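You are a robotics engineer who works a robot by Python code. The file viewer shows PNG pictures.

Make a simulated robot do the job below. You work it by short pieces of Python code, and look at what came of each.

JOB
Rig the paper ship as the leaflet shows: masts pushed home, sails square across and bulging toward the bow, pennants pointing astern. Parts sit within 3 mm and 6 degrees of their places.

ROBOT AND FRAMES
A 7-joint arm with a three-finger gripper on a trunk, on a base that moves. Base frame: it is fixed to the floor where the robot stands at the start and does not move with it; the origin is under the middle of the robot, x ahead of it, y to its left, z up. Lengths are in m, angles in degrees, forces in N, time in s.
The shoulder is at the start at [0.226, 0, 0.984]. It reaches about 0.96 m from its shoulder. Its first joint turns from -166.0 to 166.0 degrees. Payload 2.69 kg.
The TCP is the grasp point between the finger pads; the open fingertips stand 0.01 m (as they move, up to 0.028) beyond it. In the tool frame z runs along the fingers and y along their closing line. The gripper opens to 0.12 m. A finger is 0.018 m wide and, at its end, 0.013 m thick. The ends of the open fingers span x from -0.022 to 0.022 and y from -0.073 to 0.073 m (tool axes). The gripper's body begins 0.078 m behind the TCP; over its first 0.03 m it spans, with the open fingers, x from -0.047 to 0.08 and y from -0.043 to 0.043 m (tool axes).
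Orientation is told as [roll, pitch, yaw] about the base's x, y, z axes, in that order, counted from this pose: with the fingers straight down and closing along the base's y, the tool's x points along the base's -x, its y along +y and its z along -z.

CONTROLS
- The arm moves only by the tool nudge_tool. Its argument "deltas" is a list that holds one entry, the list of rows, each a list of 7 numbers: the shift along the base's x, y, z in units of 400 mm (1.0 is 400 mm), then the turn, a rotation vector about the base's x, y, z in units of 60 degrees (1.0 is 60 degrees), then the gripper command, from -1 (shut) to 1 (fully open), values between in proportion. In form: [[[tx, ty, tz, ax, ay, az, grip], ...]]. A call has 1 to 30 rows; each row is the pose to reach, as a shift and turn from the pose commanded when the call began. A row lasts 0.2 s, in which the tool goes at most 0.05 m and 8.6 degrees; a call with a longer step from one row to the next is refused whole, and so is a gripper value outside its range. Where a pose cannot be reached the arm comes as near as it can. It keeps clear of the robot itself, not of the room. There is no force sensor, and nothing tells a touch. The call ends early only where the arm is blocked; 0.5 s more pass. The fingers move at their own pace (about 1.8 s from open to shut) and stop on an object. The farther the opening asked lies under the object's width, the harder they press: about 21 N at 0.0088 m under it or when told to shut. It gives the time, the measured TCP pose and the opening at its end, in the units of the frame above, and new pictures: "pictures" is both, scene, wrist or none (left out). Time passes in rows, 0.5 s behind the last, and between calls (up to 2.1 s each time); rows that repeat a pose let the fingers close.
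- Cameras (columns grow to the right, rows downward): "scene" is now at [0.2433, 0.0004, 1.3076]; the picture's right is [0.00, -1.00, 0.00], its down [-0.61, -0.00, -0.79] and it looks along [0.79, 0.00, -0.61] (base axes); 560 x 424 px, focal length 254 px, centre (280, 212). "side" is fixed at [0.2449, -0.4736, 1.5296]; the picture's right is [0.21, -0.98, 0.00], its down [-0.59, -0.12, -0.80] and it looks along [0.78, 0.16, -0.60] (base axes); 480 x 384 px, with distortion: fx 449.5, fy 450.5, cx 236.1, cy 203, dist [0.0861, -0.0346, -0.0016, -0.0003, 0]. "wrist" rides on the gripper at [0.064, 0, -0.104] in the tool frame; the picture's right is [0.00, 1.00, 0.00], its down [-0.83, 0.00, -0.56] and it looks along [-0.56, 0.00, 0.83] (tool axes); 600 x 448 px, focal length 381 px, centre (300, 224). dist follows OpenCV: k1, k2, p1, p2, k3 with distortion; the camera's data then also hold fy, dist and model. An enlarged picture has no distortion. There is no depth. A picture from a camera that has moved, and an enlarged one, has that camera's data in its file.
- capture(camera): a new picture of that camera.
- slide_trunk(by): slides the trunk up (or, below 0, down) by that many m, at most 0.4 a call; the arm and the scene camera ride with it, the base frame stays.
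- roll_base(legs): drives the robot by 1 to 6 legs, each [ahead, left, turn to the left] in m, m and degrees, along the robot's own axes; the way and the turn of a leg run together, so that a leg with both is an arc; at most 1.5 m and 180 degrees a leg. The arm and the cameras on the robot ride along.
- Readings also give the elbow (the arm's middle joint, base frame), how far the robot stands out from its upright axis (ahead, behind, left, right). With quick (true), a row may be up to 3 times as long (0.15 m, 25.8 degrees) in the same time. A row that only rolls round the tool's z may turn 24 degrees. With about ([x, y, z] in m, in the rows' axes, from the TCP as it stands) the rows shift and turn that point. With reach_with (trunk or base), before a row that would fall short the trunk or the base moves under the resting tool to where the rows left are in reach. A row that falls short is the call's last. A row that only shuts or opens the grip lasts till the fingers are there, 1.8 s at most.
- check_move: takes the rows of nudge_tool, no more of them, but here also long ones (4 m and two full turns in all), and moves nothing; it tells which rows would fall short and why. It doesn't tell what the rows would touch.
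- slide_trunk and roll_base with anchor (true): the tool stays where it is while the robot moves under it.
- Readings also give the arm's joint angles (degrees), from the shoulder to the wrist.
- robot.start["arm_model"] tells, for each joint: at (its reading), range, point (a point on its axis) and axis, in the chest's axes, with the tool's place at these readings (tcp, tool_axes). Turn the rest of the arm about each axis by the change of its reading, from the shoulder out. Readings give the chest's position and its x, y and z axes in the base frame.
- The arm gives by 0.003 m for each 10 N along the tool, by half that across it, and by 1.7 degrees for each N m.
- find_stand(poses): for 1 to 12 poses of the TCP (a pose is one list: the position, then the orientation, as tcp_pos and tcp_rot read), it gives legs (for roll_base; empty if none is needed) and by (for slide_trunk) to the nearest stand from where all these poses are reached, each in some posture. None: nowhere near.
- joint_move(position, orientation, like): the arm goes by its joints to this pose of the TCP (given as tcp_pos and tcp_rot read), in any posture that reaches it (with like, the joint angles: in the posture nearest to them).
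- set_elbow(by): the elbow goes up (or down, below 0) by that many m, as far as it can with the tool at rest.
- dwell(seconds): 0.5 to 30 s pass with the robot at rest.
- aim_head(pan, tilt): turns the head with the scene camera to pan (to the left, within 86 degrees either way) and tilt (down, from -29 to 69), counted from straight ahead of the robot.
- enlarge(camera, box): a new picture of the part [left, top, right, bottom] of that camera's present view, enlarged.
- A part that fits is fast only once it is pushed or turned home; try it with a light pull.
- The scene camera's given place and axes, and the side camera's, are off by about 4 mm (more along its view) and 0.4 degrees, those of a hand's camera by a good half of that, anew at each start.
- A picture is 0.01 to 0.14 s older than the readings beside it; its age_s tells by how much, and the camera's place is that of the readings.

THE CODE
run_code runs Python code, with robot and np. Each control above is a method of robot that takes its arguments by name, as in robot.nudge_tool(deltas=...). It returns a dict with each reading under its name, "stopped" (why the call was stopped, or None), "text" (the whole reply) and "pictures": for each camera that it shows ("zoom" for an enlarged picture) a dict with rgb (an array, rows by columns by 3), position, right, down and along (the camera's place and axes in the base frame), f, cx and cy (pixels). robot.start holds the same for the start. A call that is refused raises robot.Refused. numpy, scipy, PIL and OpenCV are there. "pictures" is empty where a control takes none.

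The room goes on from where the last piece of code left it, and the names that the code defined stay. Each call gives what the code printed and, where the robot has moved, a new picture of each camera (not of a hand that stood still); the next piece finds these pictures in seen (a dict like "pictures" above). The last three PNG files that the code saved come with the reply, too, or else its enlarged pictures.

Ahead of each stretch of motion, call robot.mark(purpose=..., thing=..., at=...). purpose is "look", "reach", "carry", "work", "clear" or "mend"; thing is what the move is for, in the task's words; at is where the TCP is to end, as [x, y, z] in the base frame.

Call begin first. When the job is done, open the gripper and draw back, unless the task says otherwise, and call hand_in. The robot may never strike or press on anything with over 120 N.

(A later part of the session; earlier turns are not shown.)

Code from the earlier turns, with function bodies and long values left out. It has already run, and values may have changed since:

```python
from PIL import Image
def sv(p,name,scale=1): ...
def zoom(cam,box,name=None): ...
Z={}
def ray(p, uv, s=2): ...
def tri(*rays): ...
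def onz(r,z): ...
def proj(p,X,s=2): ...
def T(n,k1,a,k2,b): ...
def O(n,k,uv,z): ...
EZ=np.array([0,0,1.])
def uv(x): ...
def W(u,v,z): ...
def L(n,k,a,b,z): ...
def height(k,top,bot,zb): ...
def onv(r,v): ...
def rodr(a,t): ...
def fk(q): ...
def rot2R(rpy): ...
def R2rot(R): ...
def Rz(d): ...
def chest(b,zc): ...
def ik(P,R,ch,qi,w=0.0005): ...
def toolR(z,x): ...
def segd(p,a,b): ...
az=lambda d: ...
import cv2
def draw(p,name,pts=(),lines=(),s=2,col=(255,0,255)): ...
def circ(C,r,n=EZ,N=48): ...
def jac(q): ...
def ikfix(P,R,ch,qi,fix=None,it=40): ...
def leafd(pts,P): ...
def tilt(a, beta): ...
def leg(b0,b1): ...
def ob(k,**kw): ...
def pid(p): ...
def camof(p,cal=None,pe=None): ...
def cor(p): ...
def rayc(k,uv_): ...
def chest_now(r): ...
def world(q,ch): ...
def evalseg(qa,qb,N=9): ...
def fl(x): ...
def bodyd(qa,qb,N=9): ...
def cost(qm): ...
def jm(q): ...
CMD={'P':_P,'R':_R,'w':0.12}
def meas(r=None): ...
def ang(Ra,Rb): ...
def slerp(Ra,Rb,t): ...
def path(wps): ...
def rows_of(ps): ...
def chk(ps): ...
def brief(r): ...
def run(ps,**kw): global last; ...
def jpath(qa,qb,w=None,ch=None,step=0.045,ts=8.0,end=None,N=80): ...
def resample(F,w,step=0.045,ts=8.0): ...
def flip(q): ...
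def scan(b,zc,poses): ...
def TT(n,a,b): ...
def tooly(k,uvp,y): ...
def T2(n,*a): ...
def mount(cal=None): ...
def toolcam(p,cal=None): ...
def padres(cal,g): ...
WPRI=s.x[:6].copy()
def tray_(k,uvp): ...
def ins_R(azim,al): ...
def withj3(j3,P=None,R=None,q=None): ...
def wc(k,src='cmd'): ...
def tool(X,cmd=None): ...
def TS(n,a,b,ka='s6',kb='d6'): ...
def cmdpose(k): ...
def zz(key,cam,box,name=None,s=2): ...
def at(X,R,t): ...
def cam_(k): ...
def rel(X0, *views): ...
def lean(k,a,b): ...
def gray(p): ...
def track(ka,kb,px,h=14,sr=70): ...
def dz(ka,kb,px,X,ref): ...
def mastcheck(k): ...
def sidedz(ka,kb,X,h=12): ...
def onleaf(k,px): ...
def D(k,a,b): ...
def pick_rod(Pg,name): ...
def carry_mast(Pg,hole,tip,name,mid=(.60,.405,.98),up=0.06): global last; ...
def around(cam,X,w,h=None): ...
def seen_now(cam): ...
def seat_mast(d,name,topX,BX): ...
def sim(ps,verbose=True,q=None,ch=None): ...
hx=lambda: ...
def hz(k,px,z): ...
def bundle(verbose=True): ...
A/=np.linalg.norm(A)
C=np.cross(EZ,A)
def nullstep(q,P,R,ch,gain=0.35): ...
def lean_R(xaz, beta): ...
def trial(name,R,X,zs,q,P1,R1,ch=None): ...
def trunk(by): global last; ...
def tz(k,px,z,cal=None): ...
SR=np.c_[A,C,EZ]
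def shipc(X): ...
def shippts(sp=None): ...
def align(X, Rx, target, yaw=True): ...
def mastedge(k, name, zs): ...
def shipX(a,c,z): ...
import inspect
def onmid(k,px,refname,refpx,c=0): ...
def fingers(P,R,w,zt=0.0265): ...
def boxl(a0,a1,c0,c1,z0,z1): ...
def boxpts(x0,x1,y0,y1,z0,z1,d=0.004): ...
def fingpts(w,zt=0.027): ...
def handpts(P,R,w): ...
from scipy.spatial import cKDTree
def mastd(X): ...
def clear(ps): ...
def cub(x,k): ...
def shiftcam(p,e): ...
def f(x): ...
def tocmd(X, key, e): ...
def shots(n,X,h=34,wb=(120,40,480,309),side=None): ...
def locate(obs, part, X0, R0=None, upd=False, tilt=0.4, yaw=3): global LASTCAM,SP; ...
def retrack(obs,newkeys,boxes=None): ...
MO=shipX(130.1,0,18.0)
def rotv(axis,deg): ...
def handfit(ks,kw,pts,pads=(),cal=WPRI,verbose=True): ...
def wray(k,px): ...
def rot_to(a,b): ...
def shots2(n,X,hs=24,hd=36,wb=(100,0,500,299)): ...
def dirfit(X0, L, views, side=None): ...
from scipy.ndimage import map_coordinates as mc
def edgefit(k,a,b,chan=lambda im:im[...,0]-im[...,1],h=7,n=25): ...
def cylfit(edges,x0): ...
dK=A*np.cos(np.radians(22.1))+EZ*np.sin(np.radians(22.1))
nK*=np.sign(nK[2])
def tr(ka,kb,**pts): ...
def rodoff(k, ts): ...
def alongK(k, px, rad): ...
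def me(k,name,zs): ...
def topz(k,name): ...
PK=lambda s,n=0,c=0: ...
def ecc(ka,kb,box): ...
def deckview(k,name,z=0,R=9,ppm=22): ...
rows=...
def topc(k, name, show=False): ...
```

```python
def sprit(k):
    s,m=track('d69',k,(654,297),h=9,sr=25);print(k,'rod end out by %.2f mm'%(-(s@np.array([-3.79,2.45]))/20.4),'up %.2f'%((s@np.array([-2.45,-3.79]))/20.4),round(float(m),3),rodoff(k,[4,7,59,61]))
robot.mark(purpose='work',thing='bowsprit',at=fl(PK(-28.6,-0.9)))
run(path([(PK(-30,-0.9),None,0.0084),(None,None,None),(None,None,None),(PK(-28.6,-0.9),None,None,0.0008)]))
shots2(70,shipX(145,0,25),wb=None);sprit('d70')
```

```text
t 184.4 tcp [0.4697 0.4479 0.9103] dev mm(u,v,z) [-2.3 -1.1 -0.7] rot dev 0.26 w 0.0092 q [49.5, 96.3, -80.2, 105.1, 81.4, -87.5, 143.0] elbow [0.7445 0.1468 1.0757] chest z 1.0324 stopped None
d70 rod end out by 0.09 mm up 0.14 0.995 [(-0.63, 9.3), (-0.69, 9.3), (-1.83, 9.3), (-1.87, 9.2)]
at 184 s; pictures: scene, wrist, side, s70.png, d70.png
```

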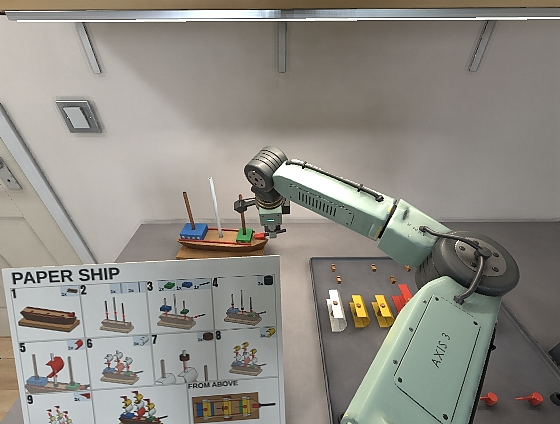

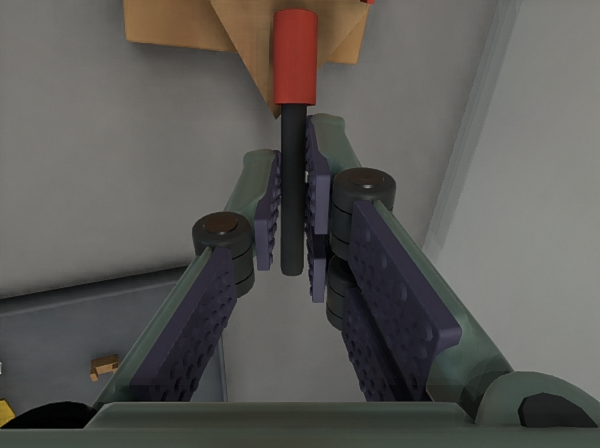

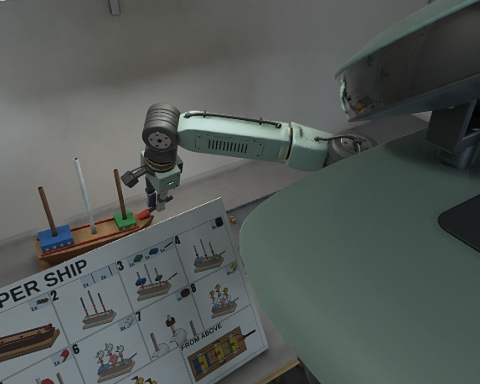

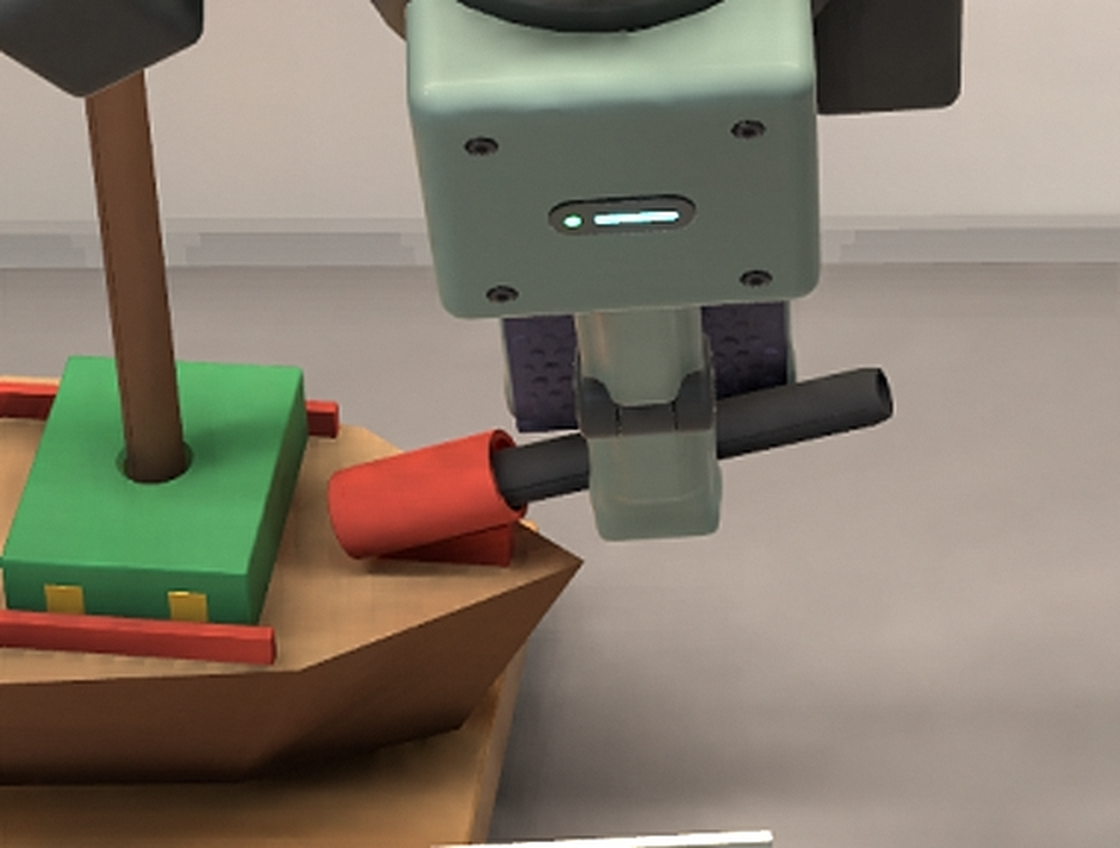

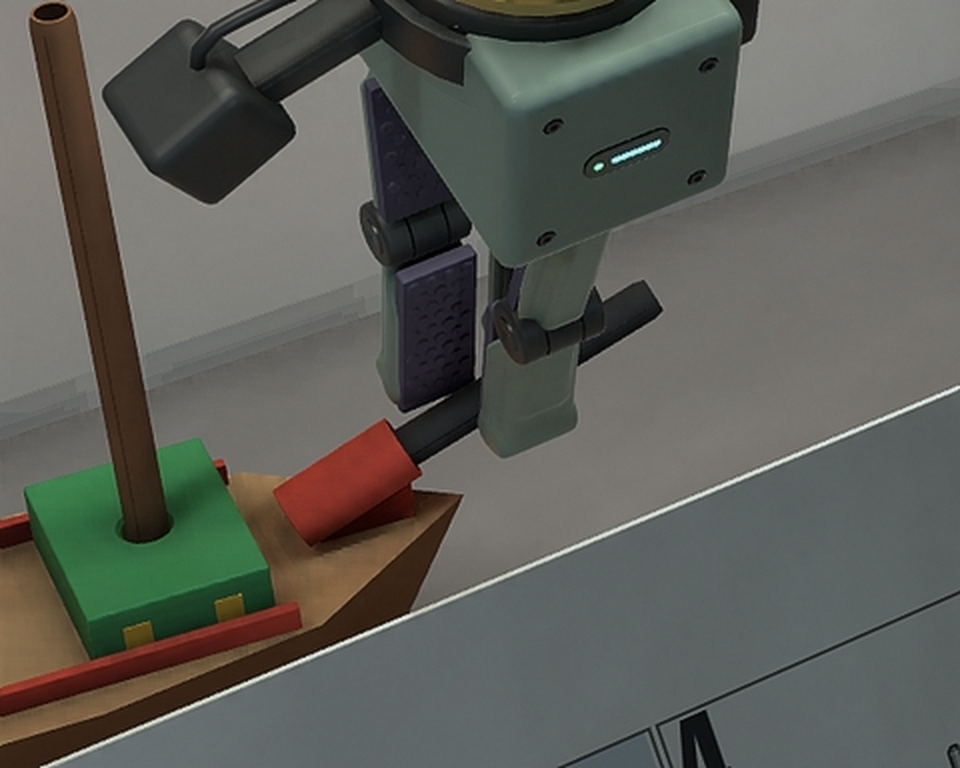

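```python
run(path([(PK(-27.8,-0.9),None,None,0.0008)]))
shots2(71,shipX(145,0,25),wb=None);sprit('d71')
tr('d70','d71',screw=(546,239),knuckle=(511,327),fingertip=(490,450),cam=(212,195))
tr('d69','d70',screw=(542,238),screw2=(703,63),cam=(207,195))
```

```text
t 185.1 tcp [0.4731 0.4474 0.9109] dev mm(u,v,z) [ 0.4 -1.6 -0.4] rot dev 0.26 w 0.0092 q [49.7, 96.3, -80.0, 105.1, 81.5, -87.7, 142.8] elbow [0.7431 0.1428 1.0769] chest z 1.0324 stopped None
d71 rod end out by 2.39 mm up 0.60 0.996 [(-0.57, 9.3), (-0.6, 9.3), (-1.37, 9.3), (-1.39, 9.3)]
{'screw': [10.5, -8.1], 'knuckle': [10.6, -7.9], 'fingertip': [10.6, -7.3], 'cam': [11.0, -8.6]}
{'screw': [4.4, 1.0], 'screw2': [3.5, 1.2], 'cam': [4.1, 0.4]}
at 185 s; pictures: scene, wrist, side, s71.png, d71.png
```

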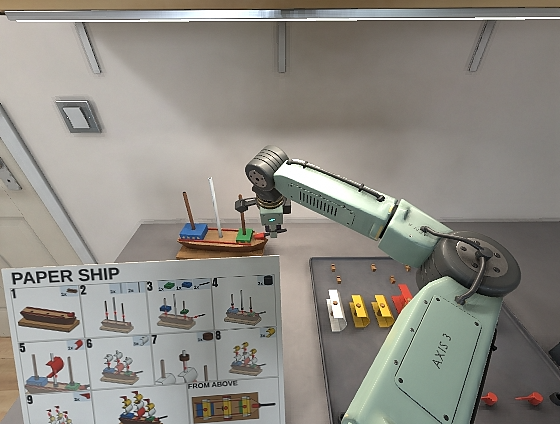

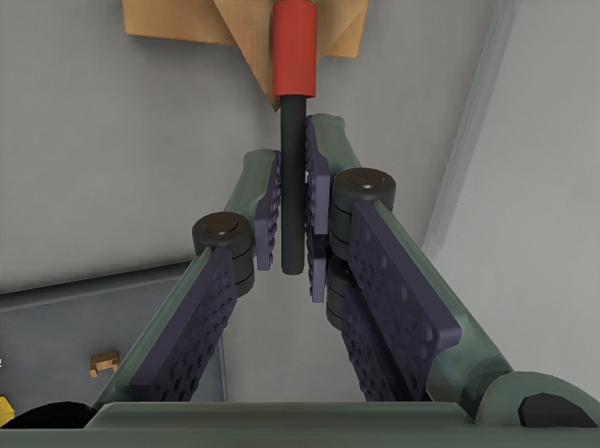

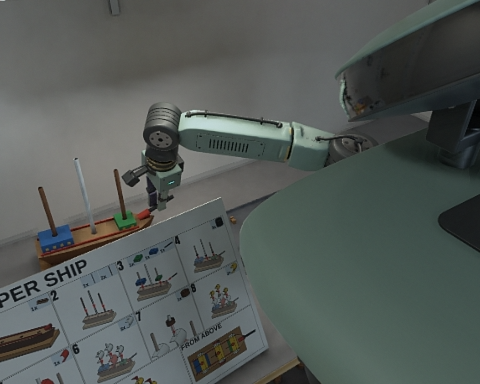

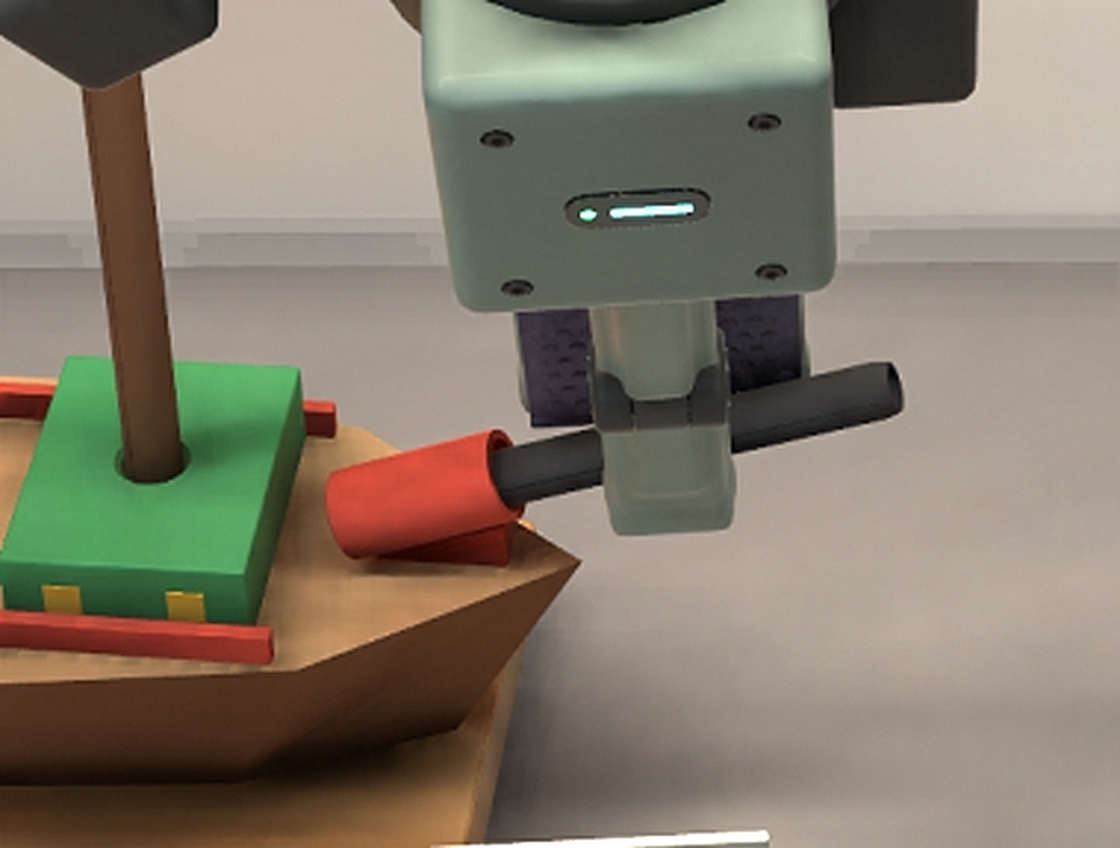

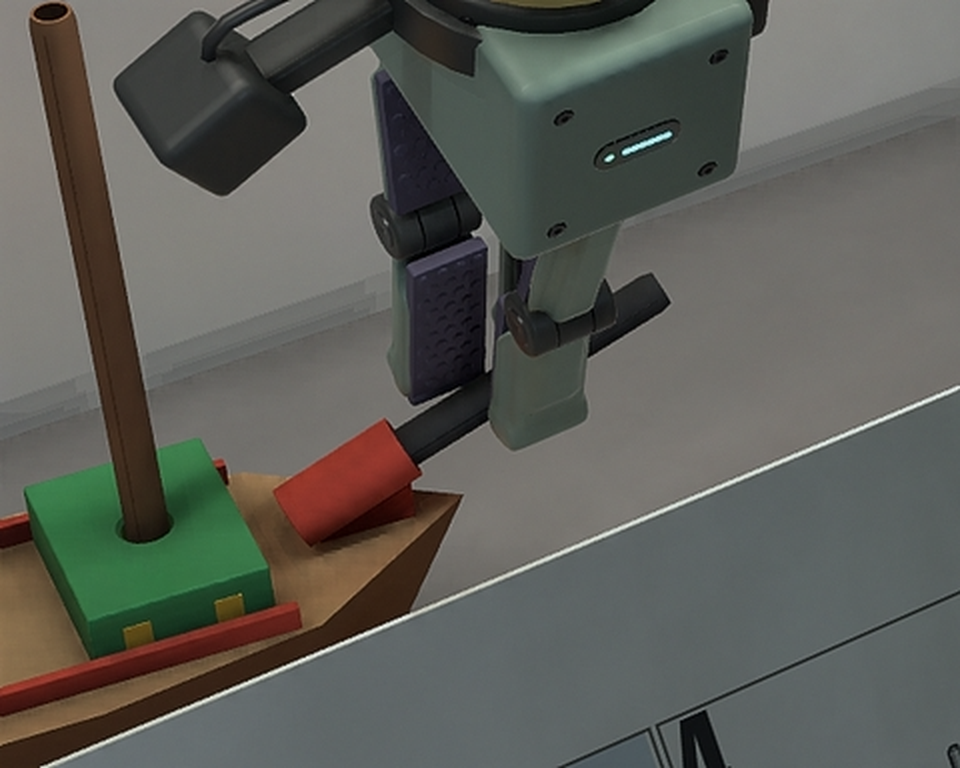

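```python
run(path([(None,None,0.015)]))
shots2(72,shipX(145,0,25),wb=(180,0,420,179));sprit('d72')
tr('d71','d72',screw=(557,231),screw2=(718,57),cam=(222,187))
```

```text
t 185.6 tcp [0.473  0.4474 0.9109] dev mm(u,v,z) [ 0.2 -1.6 -0.4] rot dev 0.26 w 0.0149 q [49.7, 96.3, -80.1, 105.0, 81.5, -87.7, 142.8] elbow [0.7431 0.1428 1.0769] chest z 1.0324 stopped None
d72 rod end out by 2.14 mm up 0.03 0.996 [(-0.64, 9.3), (-0.71, 9.3), (-2.03, 9.3), (-2.09, 9.3)]
{'screw': [-0.7, -0.1], 'screw2': [-0.8, -0.3], 'cam': [-0.9, 0.2]}
at 186 s; pictures: scene, wrist, side, s72.png, w72.png, d72.png
```

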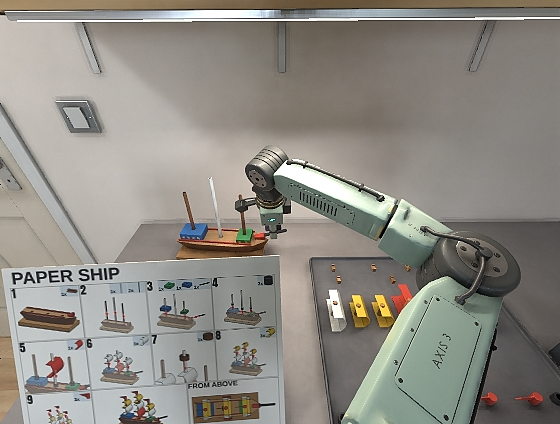

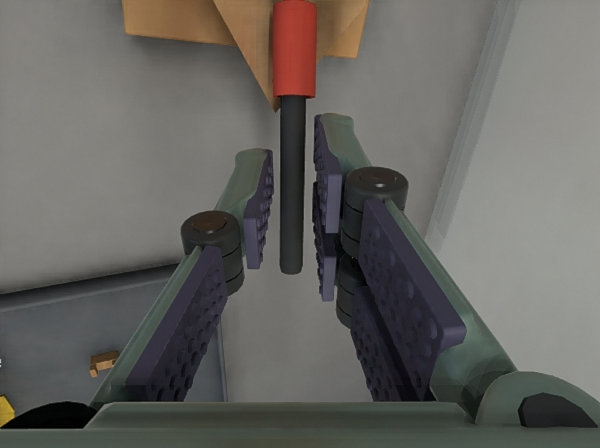

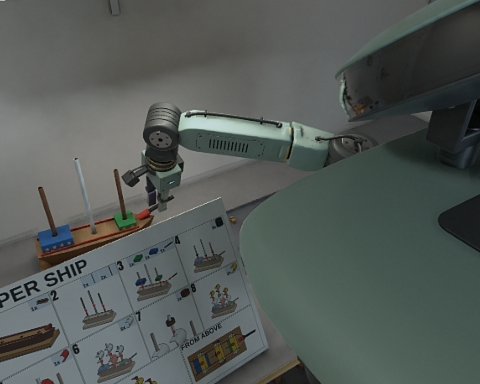

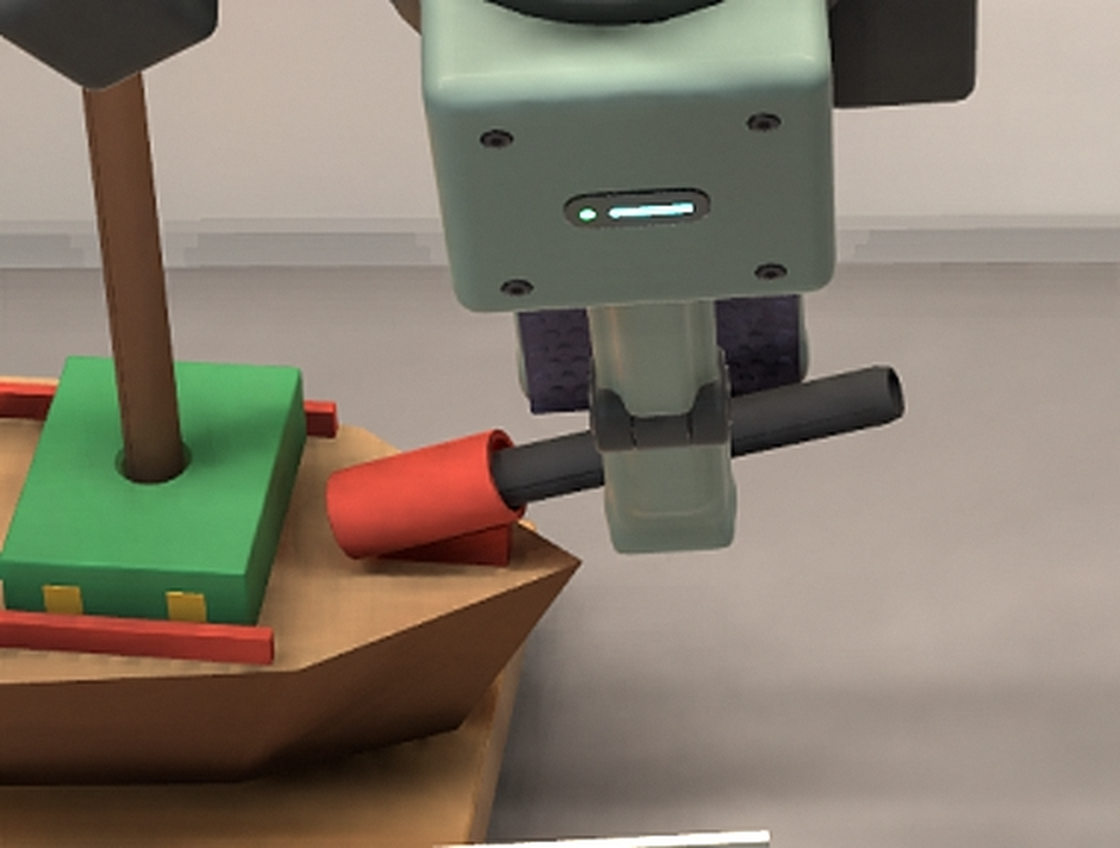

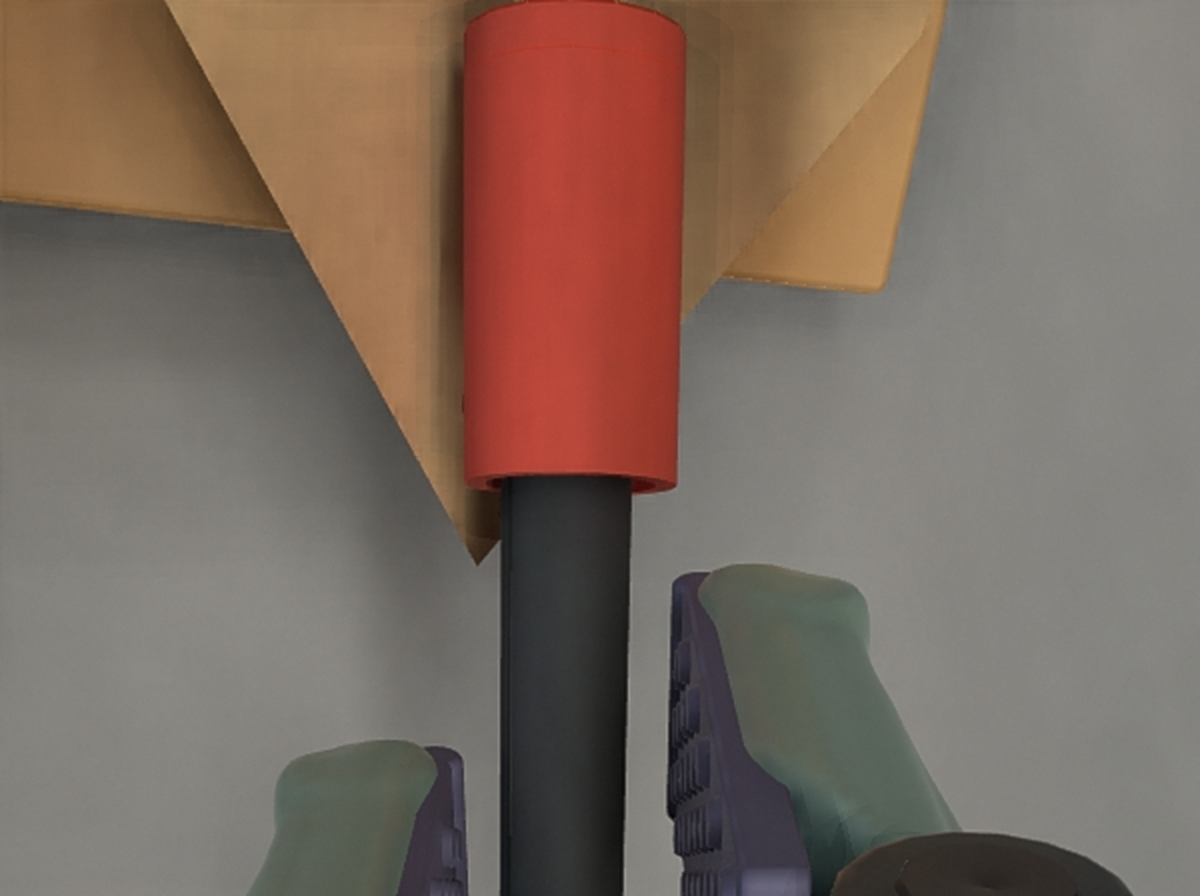

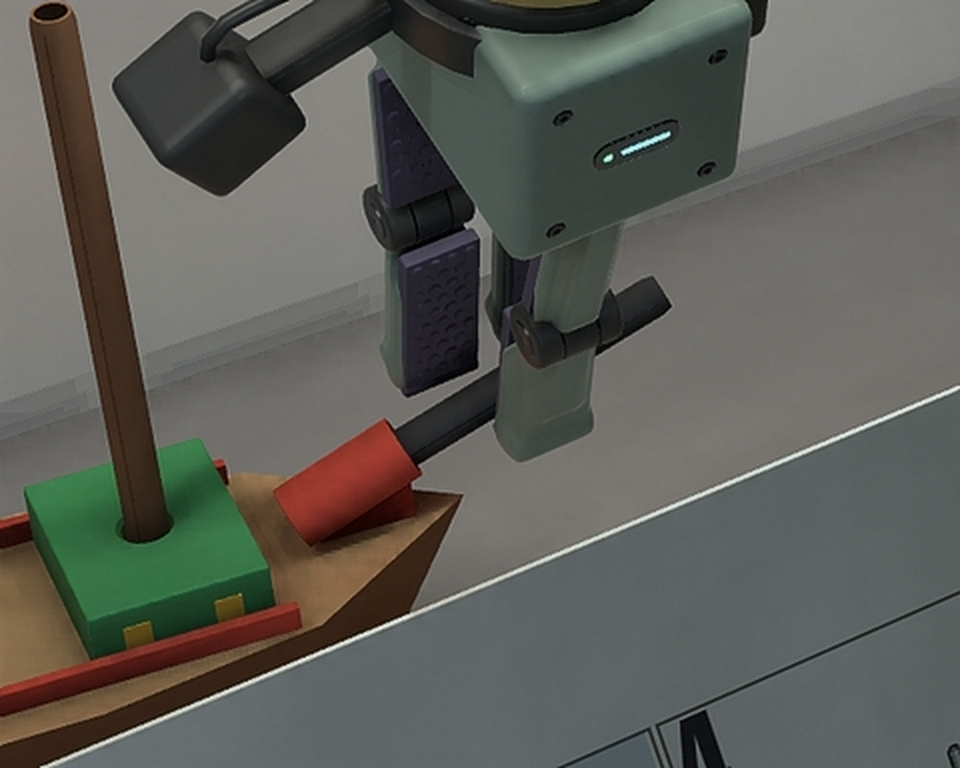

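```python
def lat(k,name,zs):
    c=cam_(k);im=Z[k]['rgb'].astype(np.float32);out=[]
    for z in zs:
        X=shippts()['h'+name]+z*EZ;p=proj(c,X,1);t=proj(c,X+0.001*EZ,1)-p;t/=np.linalg.norm(t);n=np.array([-t[1],t[0]]);n*=np.sign(n[0])
        v=X-c['position'];r=np.cross(v,EZ);r/=np.linalg.norm(r);pm=abs((proj(c,X+0.001*r,1)-p)@n);s=np.arange(-9,9,0.03)
        if not(12<p[0]<im.shape[1]-12 and 8<p[1]<im.shape[0]-8):out.append(np.nan);continue
        prof=np.mean([[mc(im[...,ch_],[p[1]-.5+n[1]*s*pm+t[1]*o,p[0]-.5+n[0]*s*pm+t[0]*o],order=1) for ch_ in range(3)] for o in range(-5,6)],0)
        g=np.linalg.norm(np.gradient(prof,axis=1),axis=0);e=[]
        for sg in (-1,1):
            w_=g*(sg*s>2.0);w_=np.maximum(w_-0.6*w_.max(),0);e.append(w_@s/max(w_.sum(),1e-9))
        out.append(np.mean(e) if 8.8<e[1]-e[0]<10.2 else np.nan)
    return np.round(out,2)
for k in [k for k in Z if Z[k]['cam']=='scene' and 'rd' in Z[k] and Z[k]['rd']['clock']>100 and k[0]=='s']:
    F_=lat(k,'F',[0.06,0.09,0.115,0.135]);M_=lat(k,'M',[0.06,0.09,0.115,0.135,0.18])
    if np.isfinite(F_).any():print(k,'t %.1f'%Z[k]['rd']['clock'],round(Z[k]['f']),'F',F_,'M',M_,'top',topc(k,'F'),topc(k,'M'))
```

```text
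s27 t 101.3 1419 F [0.4  0.53 0.51 0.55] M [nan nan nan nan nan] top (0.61, 0.06) (-0.32, -0.09)
s28 t 102.5 1419 F [  nan  0.03 -0.01 -0.06] M [nan nan nan nan nan] top (-0.18, 0.29) (0.03, -0.54)
s37 t 127.5 1532 F [  nan  0.1   0.02 -0.04] M [nan nan nan nan nan] top None (0.17, -0.67)
s38 t 127.5 1185 F [ 0.16  0.1   0.01 -0.05] M [nan nan nan nan nan] top None (0.02, -0.44)
s43 t 132.6 1419 F [0.71 0.8  0.91 1.01] M [nan nan nan nan nan] top None (0.04, -0.63)
s48d t 142.1 1295 F [ 0.18  0.09  0.05 -0.03] M [1.35  nan  nan  nan  nan] top (0.08, -0.32) (0.12, -0.59)
s50 t 148.8 1197 F [ 0.21  0.1   0.05 -0.  ] M [ nan  nan  nan  nan 0.02] top (0.03, -0.3) (0.16, -0.6)
s51 t 149.6 1197 F [ 0.19  0.08  0.03 -0.03] M [  nan   nan   nan -0.04 -0.09] top (-0.06, -0.17) (0.1, -0.56)
s52 t 151.3 1197 F [ 0.18  0.08  0.03 -0.04] M [  nan -0.09 -0.04 -0.05 -0.02] top (-0.0, -0.29) (0.1, -0.62)
s53 t 152.7 1197 F [ 0.11  0.02 -0.05   nan] M [ 0.18 -0.16 -0.14 -0.15   nan] top None None
s57 t 165.0 2247 F [0.14 0.05  nan  nan] M [nan nan nan nan nan] top None None
s58 t 165.9 2247 F [0.23 0.16  nan  nan] M [nan nan nan nan nan] top None None
s59 t 167.7 2247 F [0.18 0.12  nan  nan] M [nan nan nan nan nan] top None None
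s60 t 168.6 2247 F [0.21 0.16  nan  nan] M [nan nan nan nan nan] top None None
s61 t 169.1 2247 F [0.15 0.1   nan  nan] M [nan nan nan nan nan] top None None
s62 t 170.9 2247 F [0.22 0.13  nan  nan] M [nan nan nan nan nan] top None None
s63 t 173.0 2247 F [0.19 0.13  nan  nan] M [nan nan nan nan nan] top None None
s64 t 175.3 2247 F [0.17 0.07  nan  nan] M [nan nan nan nan nan] top None None
s65 t 176.1 2247 F [0.12 0.06  nan  nan] M [nan nan nan nan nan] top None None
s66 t 178.8 2247 F [0.15 0.06  nan  nan] M [nan nan nan nan nan] top None None
s67 t 180.5 2247 F [0.13 0.07  nan  nan] M [nan nan nan nan nan] top None None
s68 t 182.2 2247 F [0.22 0.13  nan  nan] M [nan nan nan nan nan] top None None
s69 t 182.8 2247 F [0.18 0.1   nan  nan] M [nan nan nan nan nan] top None None
s70 t 184.4 2247 F [0.13 0.06  nan  nan] M [nan nan nan nan nan] top None None
s71 t 185.1 2247 F [0.16 0.1   nan  nan] M [nan nan nan nan nan] top None None
s72 t 185.6 2247 F [0.19 0.11  nan  nan] M [nan nan nan nan nan] top None None
at 186 s; pictures: none, as the robot has not moved
```

```python
P_=CMD['P'].copy();R_=CMD['R'].copy()
robot.mark(purpose='mend',thing='bowsprit',at=fl(P_+0.002*dK))
run(path([(None,None,0.0078),(P_+0.006*dK-0.0002*nK,None,None,0.004),(P_+0.026*dK-0.0003*nK,None,None,0.008),(P_+0.02*dK-0.0003*nK,None,None,0.003),(P_+0.0022*dK-0.0002*nK,None,None,0.006),(None,None,0.016)]))
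shots2(73,shipX(145,0,25),wb=None);sprit('d73')
Rq=rotv(dK,25)@toolR(-nK,-dK)
EK=MO+0.0639*dK-0.0022*nK      # the outer end when seated and sagging
cpt=np.array([0.022,0.008+0.007,0.019])
hoffK=SR@np.array([0,-0.001,-0.0027])
PE=lambda s,n=0,c=0:at(EK-hoffK+(s*dK+n*nK+c*C)/1000,Rq,cpt)
print(np.round(Rq.T@(CMD['P']-PE(0))*1000,1),ang(Rq,CMD['R']))
```

```text
t 188.6 tcp [0.4741 0.4487 0.9122] dev mm(u,v,z) [-0.8 -0.1  0.3] rot dev 0.29 w 0.016 q [50.0, 96.1, -80.0, 105.3, 81.3, -87.7, 142.7] elbow [0.7489 0.1441 1.0798] chest z 1.0335 stopped None
d73 rod end out by 4.01 mm up -0.13 0.996 [(-0.63, 9.3), (-0.71, 9.3), (-2.08, 9.3), (-2.13, 9.3)]
[48.8 16.4 -2.8] 21.980456256746667
at 189 s; pictures: scene, wrist, side, s73.png, d73.png
```

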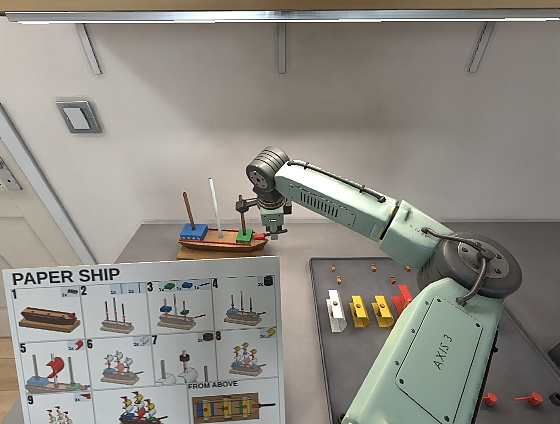

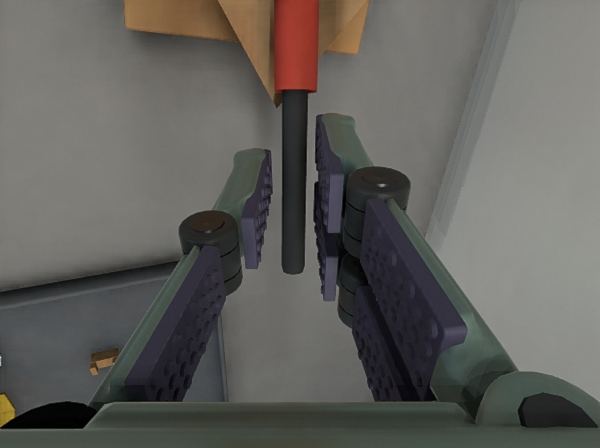

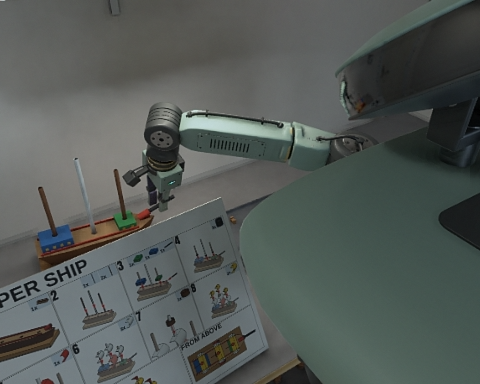

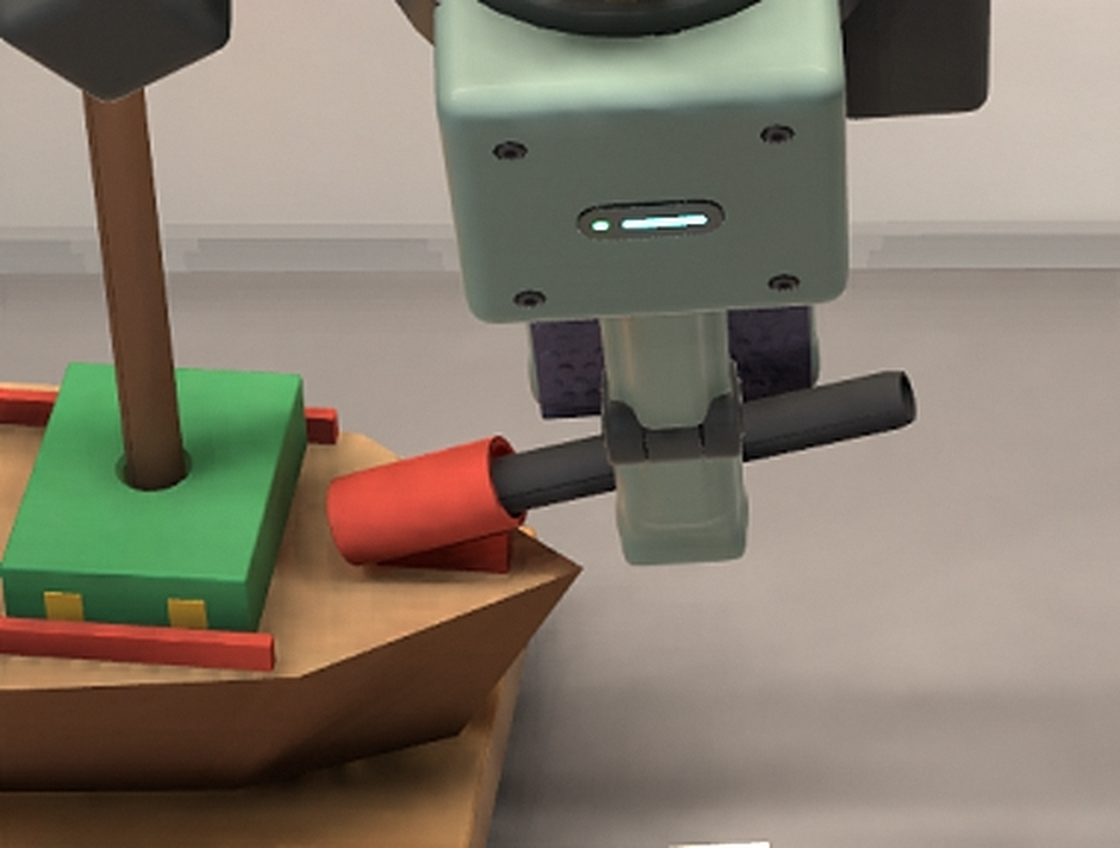

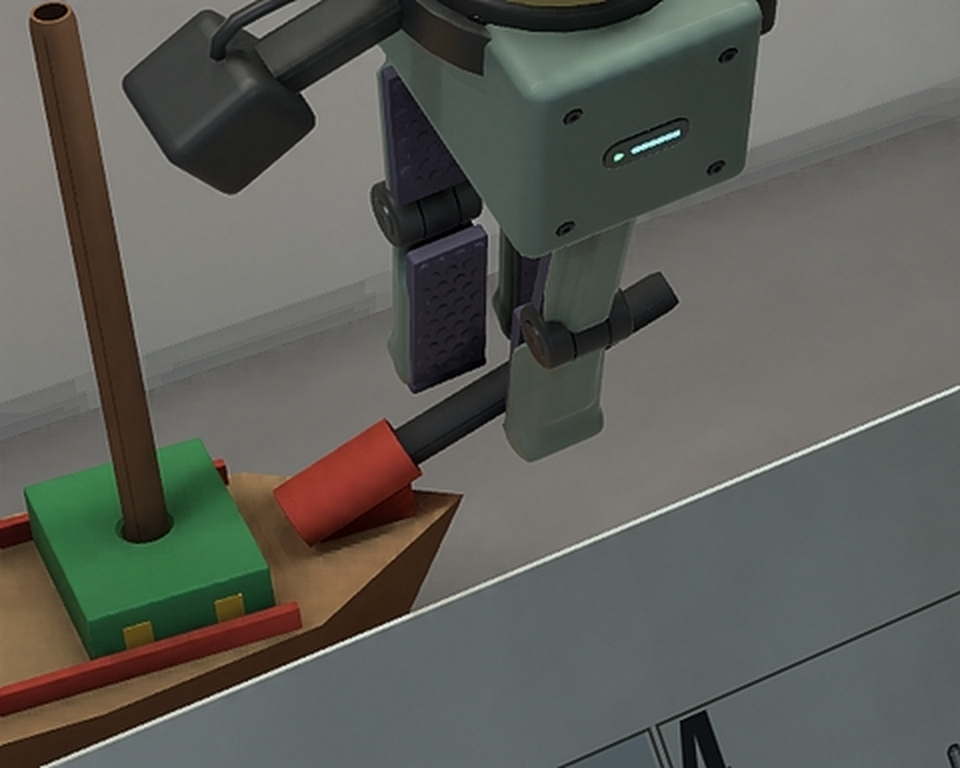

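```python
Pw=PE(13)+0.015*Rq[:,1]
ps=path([(Pw,Rq,None,0.018),(PE(12),None,None,0.015),(PE(8),None,None,0.004)])
sim(ps);clear(ps);clear([(PE(-8),Rq,0.016)])
rod=np.array([MO+t*dK-(0.0004+0.03*t)*nK for t in np.linspace(0,0.068,35)])
P0_,R0_=CMD['P'],CMD['R'];dm=[]
for P,R,w in ps:
    dm.append(min(cKDTree(handpts(P0_+(P-P0_)*t+hoffK,slerp(R0_,R,t),w)).query(rod)[0].min() for t in (0.25,.5,.75,1)));P0_,R0_=P,R
print(np.round(np.array(dm)*1000,1))
robot.mark(purpose='reach',thing='bowsprit',at=fl(PE(4)))
if min(dm[:-1])>0.006: run(ps)
shots2(74,shipX(175,0,35),wb=(220,40,420,190))
```

```text
sim: n 7 q [  50.  102.  -84.  111.   71. -100.  150.] elbow [0.742  0.1404 1.1086] min elbow z 1.091 leaf 0.107 err 0.0000 wrist top 1.135 margin 15
hand: leaflet 0.113 masts mm {'A': np.float64(159.3), 'M': np.float64(85.7), 'F': np.float64(36.3)} lowest z 0.8833
hand: leaflet 0.113 masts mm {'A': np.float64(162.0), 'M': np.float64(93.6), 'F': np.float64(47.0)} lowest z 0.8841
[7.6 7.7 7.8 8.1 8.5 8.  4.2]
t 190.4 tcp [0.5286 0.429  0.9252] dev mm(u,v,z) [-0.8 -0.6  0.6] rot dev 0.27 w 0.016 q [49.7, 104.1, -86.4, 111.2, 72.8, -97.6, 151.0] elbow [0.7408 0.1402 1.1247] chest z 1.0342 stopped None
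Traceback (most recent call last):
  File "code128", line 8, in shots2
    c=proj(dict(position=cam_('d55')['position'],right=SD['right'],down=SD['down'],along=SD['along'],f=450,cx=236.1,cy=203),X,1);w_=hd*1.25
                         ~~~~^^^^^^^
  File "code50", line 2, in cam_
    def cam_(k): return wc(k) if Z[k]['cam']=='wrist' else cor(Z[k])
                                                           ~~~^^^^^^
  File "code20", line 31, in cor
    o,R=camof(p);q=dict(p);q.update(position=o,right=R[:,0],down=R[:,1],along=R[:,2]);return q
        ~~~~~^^^
  File "code20", line 27, in camof
    e=PE.get(pid(p),np.zeros(6)) if pe is None else pe
      ^^^^^^
AttributeError: 'function' object has no attribute 'get'
at 190 s; pictures: scene, wrist, side, s74.png, w74.png
```

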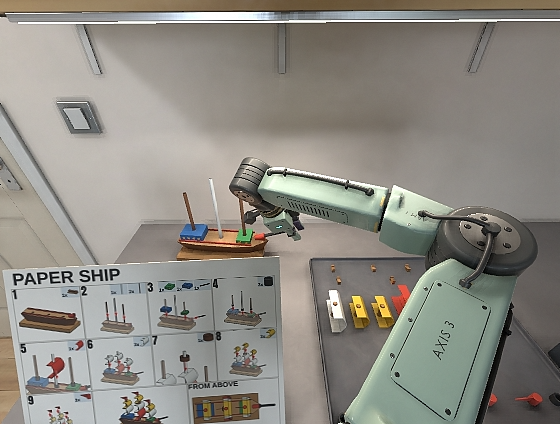

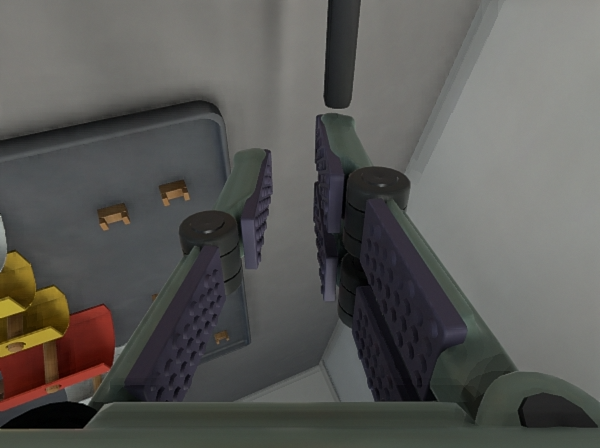

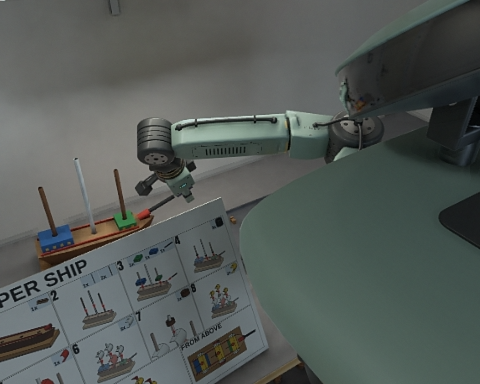

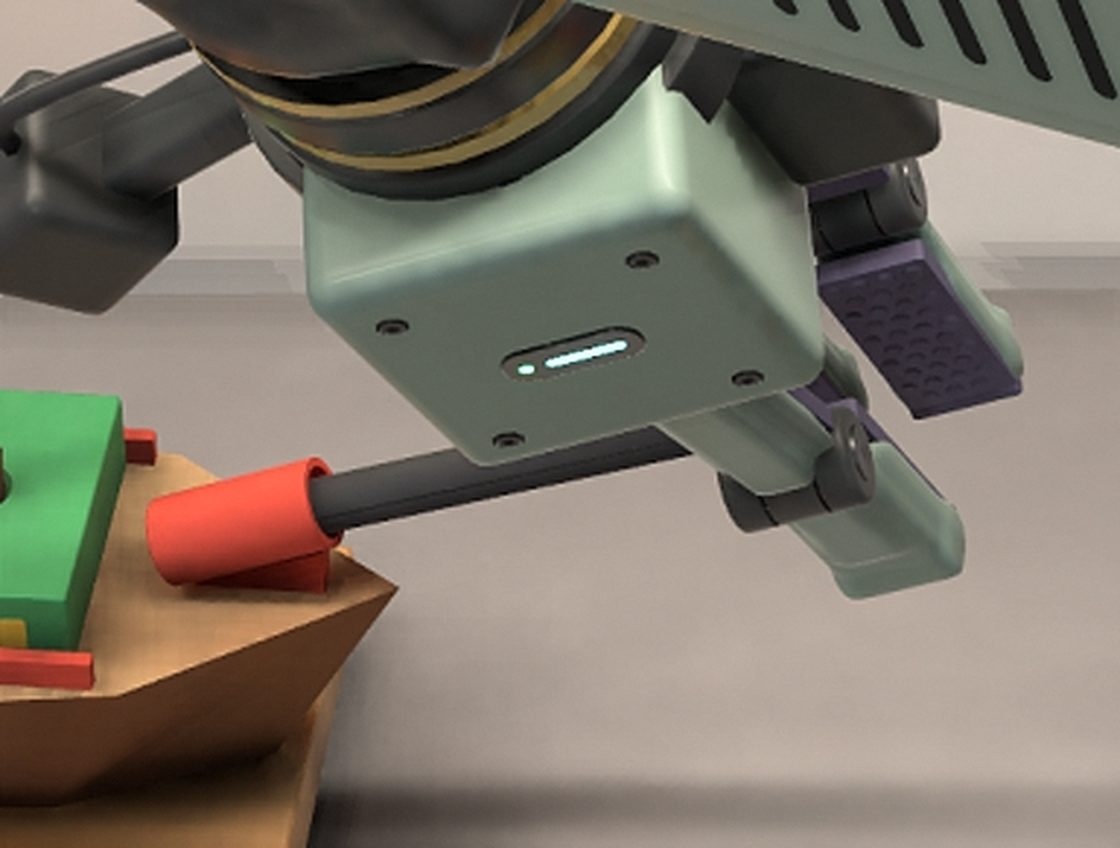

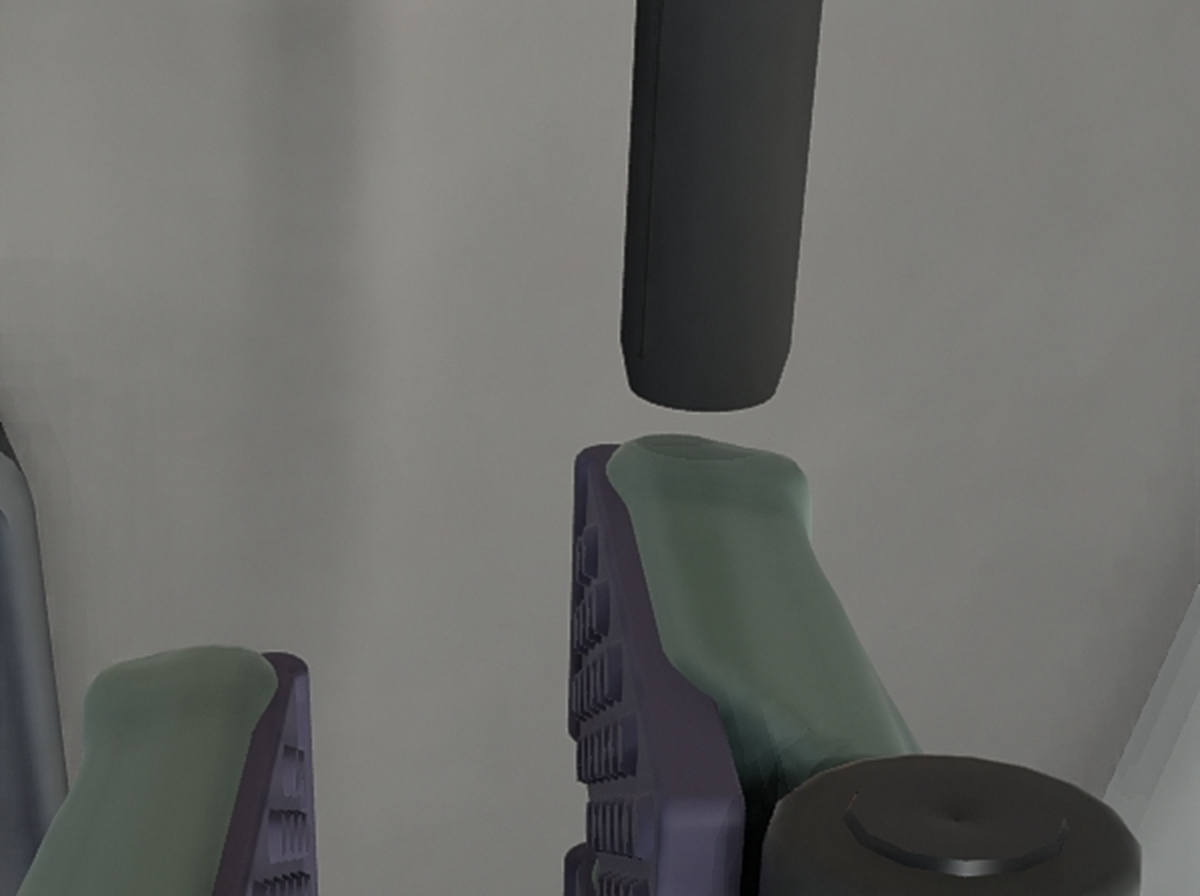

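```python
PEnd=PE;PE={}
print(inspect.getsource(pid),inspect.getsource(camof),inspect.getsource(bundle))
print('off',proj(cam_('s45'),shippts()['bow'])-[767,503],proj(cam_('d45'),shippts()['bow'])-[775,613],'(were [-1.13 -1.94] [0.47 1.33])')
```

```text
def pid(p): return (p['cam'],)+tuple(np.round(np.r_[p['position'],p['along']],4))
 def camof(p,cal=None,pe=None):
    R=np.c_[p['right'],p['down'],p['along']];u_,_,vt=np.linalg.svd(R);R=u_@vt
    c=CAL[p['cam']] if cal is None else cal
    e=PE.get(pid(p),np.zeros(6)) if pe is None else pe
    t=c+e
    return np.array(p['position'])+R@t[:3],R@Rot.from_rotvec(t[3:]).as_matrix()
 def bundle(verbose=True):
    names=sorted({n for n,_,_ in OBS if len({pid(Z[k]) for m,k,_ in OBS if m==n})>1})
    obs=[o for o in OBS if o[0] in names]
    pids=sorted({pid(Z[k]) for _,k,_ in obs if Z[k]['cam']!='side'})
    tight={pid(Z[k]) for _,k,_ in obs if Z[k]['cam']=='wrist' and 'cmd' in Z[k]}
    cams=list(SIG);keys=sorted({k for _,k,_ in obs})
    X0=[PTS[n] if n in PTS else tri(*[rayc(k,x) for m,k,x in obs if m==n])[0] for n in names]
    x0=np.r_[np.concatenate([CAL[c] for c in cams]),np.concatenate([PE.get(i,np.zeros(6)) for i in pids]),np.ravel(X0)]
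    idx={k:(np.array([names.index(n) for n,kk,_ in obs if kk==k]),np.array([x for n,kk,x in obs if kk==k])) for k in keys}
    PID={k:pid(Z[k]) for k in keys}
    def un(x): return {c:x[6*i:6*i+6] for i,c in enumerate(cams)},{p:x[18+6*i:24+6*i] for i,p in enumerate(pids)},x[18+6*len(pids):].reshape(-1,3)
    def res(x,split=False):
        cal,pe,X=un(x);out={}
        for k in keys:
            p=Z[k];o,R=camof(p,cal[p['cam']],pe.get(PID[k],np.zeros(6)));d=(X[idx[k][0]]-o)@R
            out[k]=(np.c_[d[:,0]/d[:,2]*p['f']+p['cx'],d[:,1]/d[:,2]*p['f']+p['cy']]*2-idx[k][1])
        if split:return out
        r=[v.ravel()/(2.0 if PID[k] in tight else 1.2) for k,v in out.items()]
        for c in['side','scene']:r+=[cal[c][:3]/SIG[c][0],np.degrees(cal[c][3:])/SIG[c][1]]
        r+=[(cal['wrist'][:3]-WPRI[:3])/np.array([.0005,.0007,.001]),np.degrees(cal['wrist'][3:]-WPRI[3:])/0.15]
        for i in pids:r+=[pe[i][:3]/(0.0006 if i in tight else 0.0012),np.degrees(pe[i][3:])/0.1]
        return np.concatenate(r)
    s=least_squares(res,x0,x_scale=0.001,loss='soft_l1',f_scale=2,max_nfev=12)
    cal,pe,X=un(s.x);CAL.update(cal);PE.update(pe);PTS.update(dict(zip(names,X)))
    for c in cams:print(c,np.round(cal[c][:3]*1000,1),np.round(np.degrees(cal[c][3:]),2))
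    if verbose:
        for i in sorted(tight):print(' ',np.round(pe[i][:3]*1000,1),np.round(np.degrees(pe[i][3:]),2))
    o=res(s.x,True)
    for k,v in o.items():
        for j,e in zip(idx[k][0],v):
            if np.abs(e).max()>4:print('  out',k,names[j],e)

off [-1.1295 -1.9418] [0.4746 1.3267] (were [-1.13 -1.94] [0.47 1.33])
at 190 s; pictures: none, as the robot has not moved
```

```python
tc_=toolcam(Z['w74'],WPRI);o,d_=ray(tc_,(706,345));dep=9.35e-3*tc_['f']*2/170;Xe=o+d_*dep/(d_@tc_['along']);print(np.round(Xe*1000,1))
DB=[105,153,195,225]
def sideK(k):
    zz(k,'side',DB,k+'.png');print(k,rodoff(k,[4,7,20,35,50]))
sideK('d74')
draw(cam_('d74'),'d74.png',lines=fingers(CMD['P']+hoffK,CMD['R'],0.016,0.027))
```

```text
[28.9 14.7 22.2]
d74 [(-0.63, 9.4), (-0.71, 9.3), (-1.08, 9.4), (-1.5, 9.3), (-1.92, 9.3)]
at 190 s; pictures: d74.png
```

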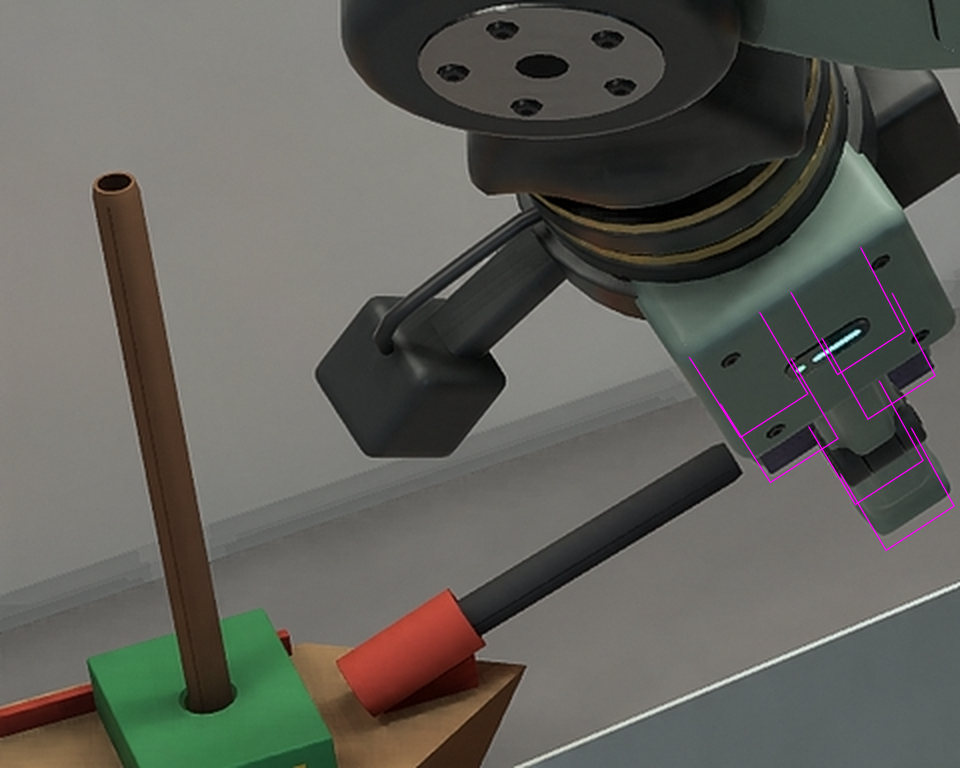

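```python
dz_=0.002*Rq[:,2]
robot.mark(purpose='work',thing='bowsprit',at=fl(PEnd(0)+dz_))
run(path([(PEnd(4.5)+dz_,None,None,0.004),(PEnd(-1.5)+dz_,None,None,0.0012)]))
sideK('d75');zz('w75','wrist',[220,40,420,190],'w75.png')
```

```text
t 192.3 tcp [0.5223 0.4312 0.9191] dev mm(u,v,z) [ 1.  -0.1 -0.2] rot dev 0.51 w 0.016 q [48.5, 104.4, -87.4, 110.8, 72.8, -97.2, 152.1] elbow [0.7372 0.14   1.1253] chest z 1.0341 stopped None
d75 [(-0.66, 9.4), (-0.77, 9.3), (-1.22, 9.4), (-1.75, 9.3), (-2.27, 9.3)]
at 192 s; pictures: scene, wrist, side, d75.png, w75.png
```

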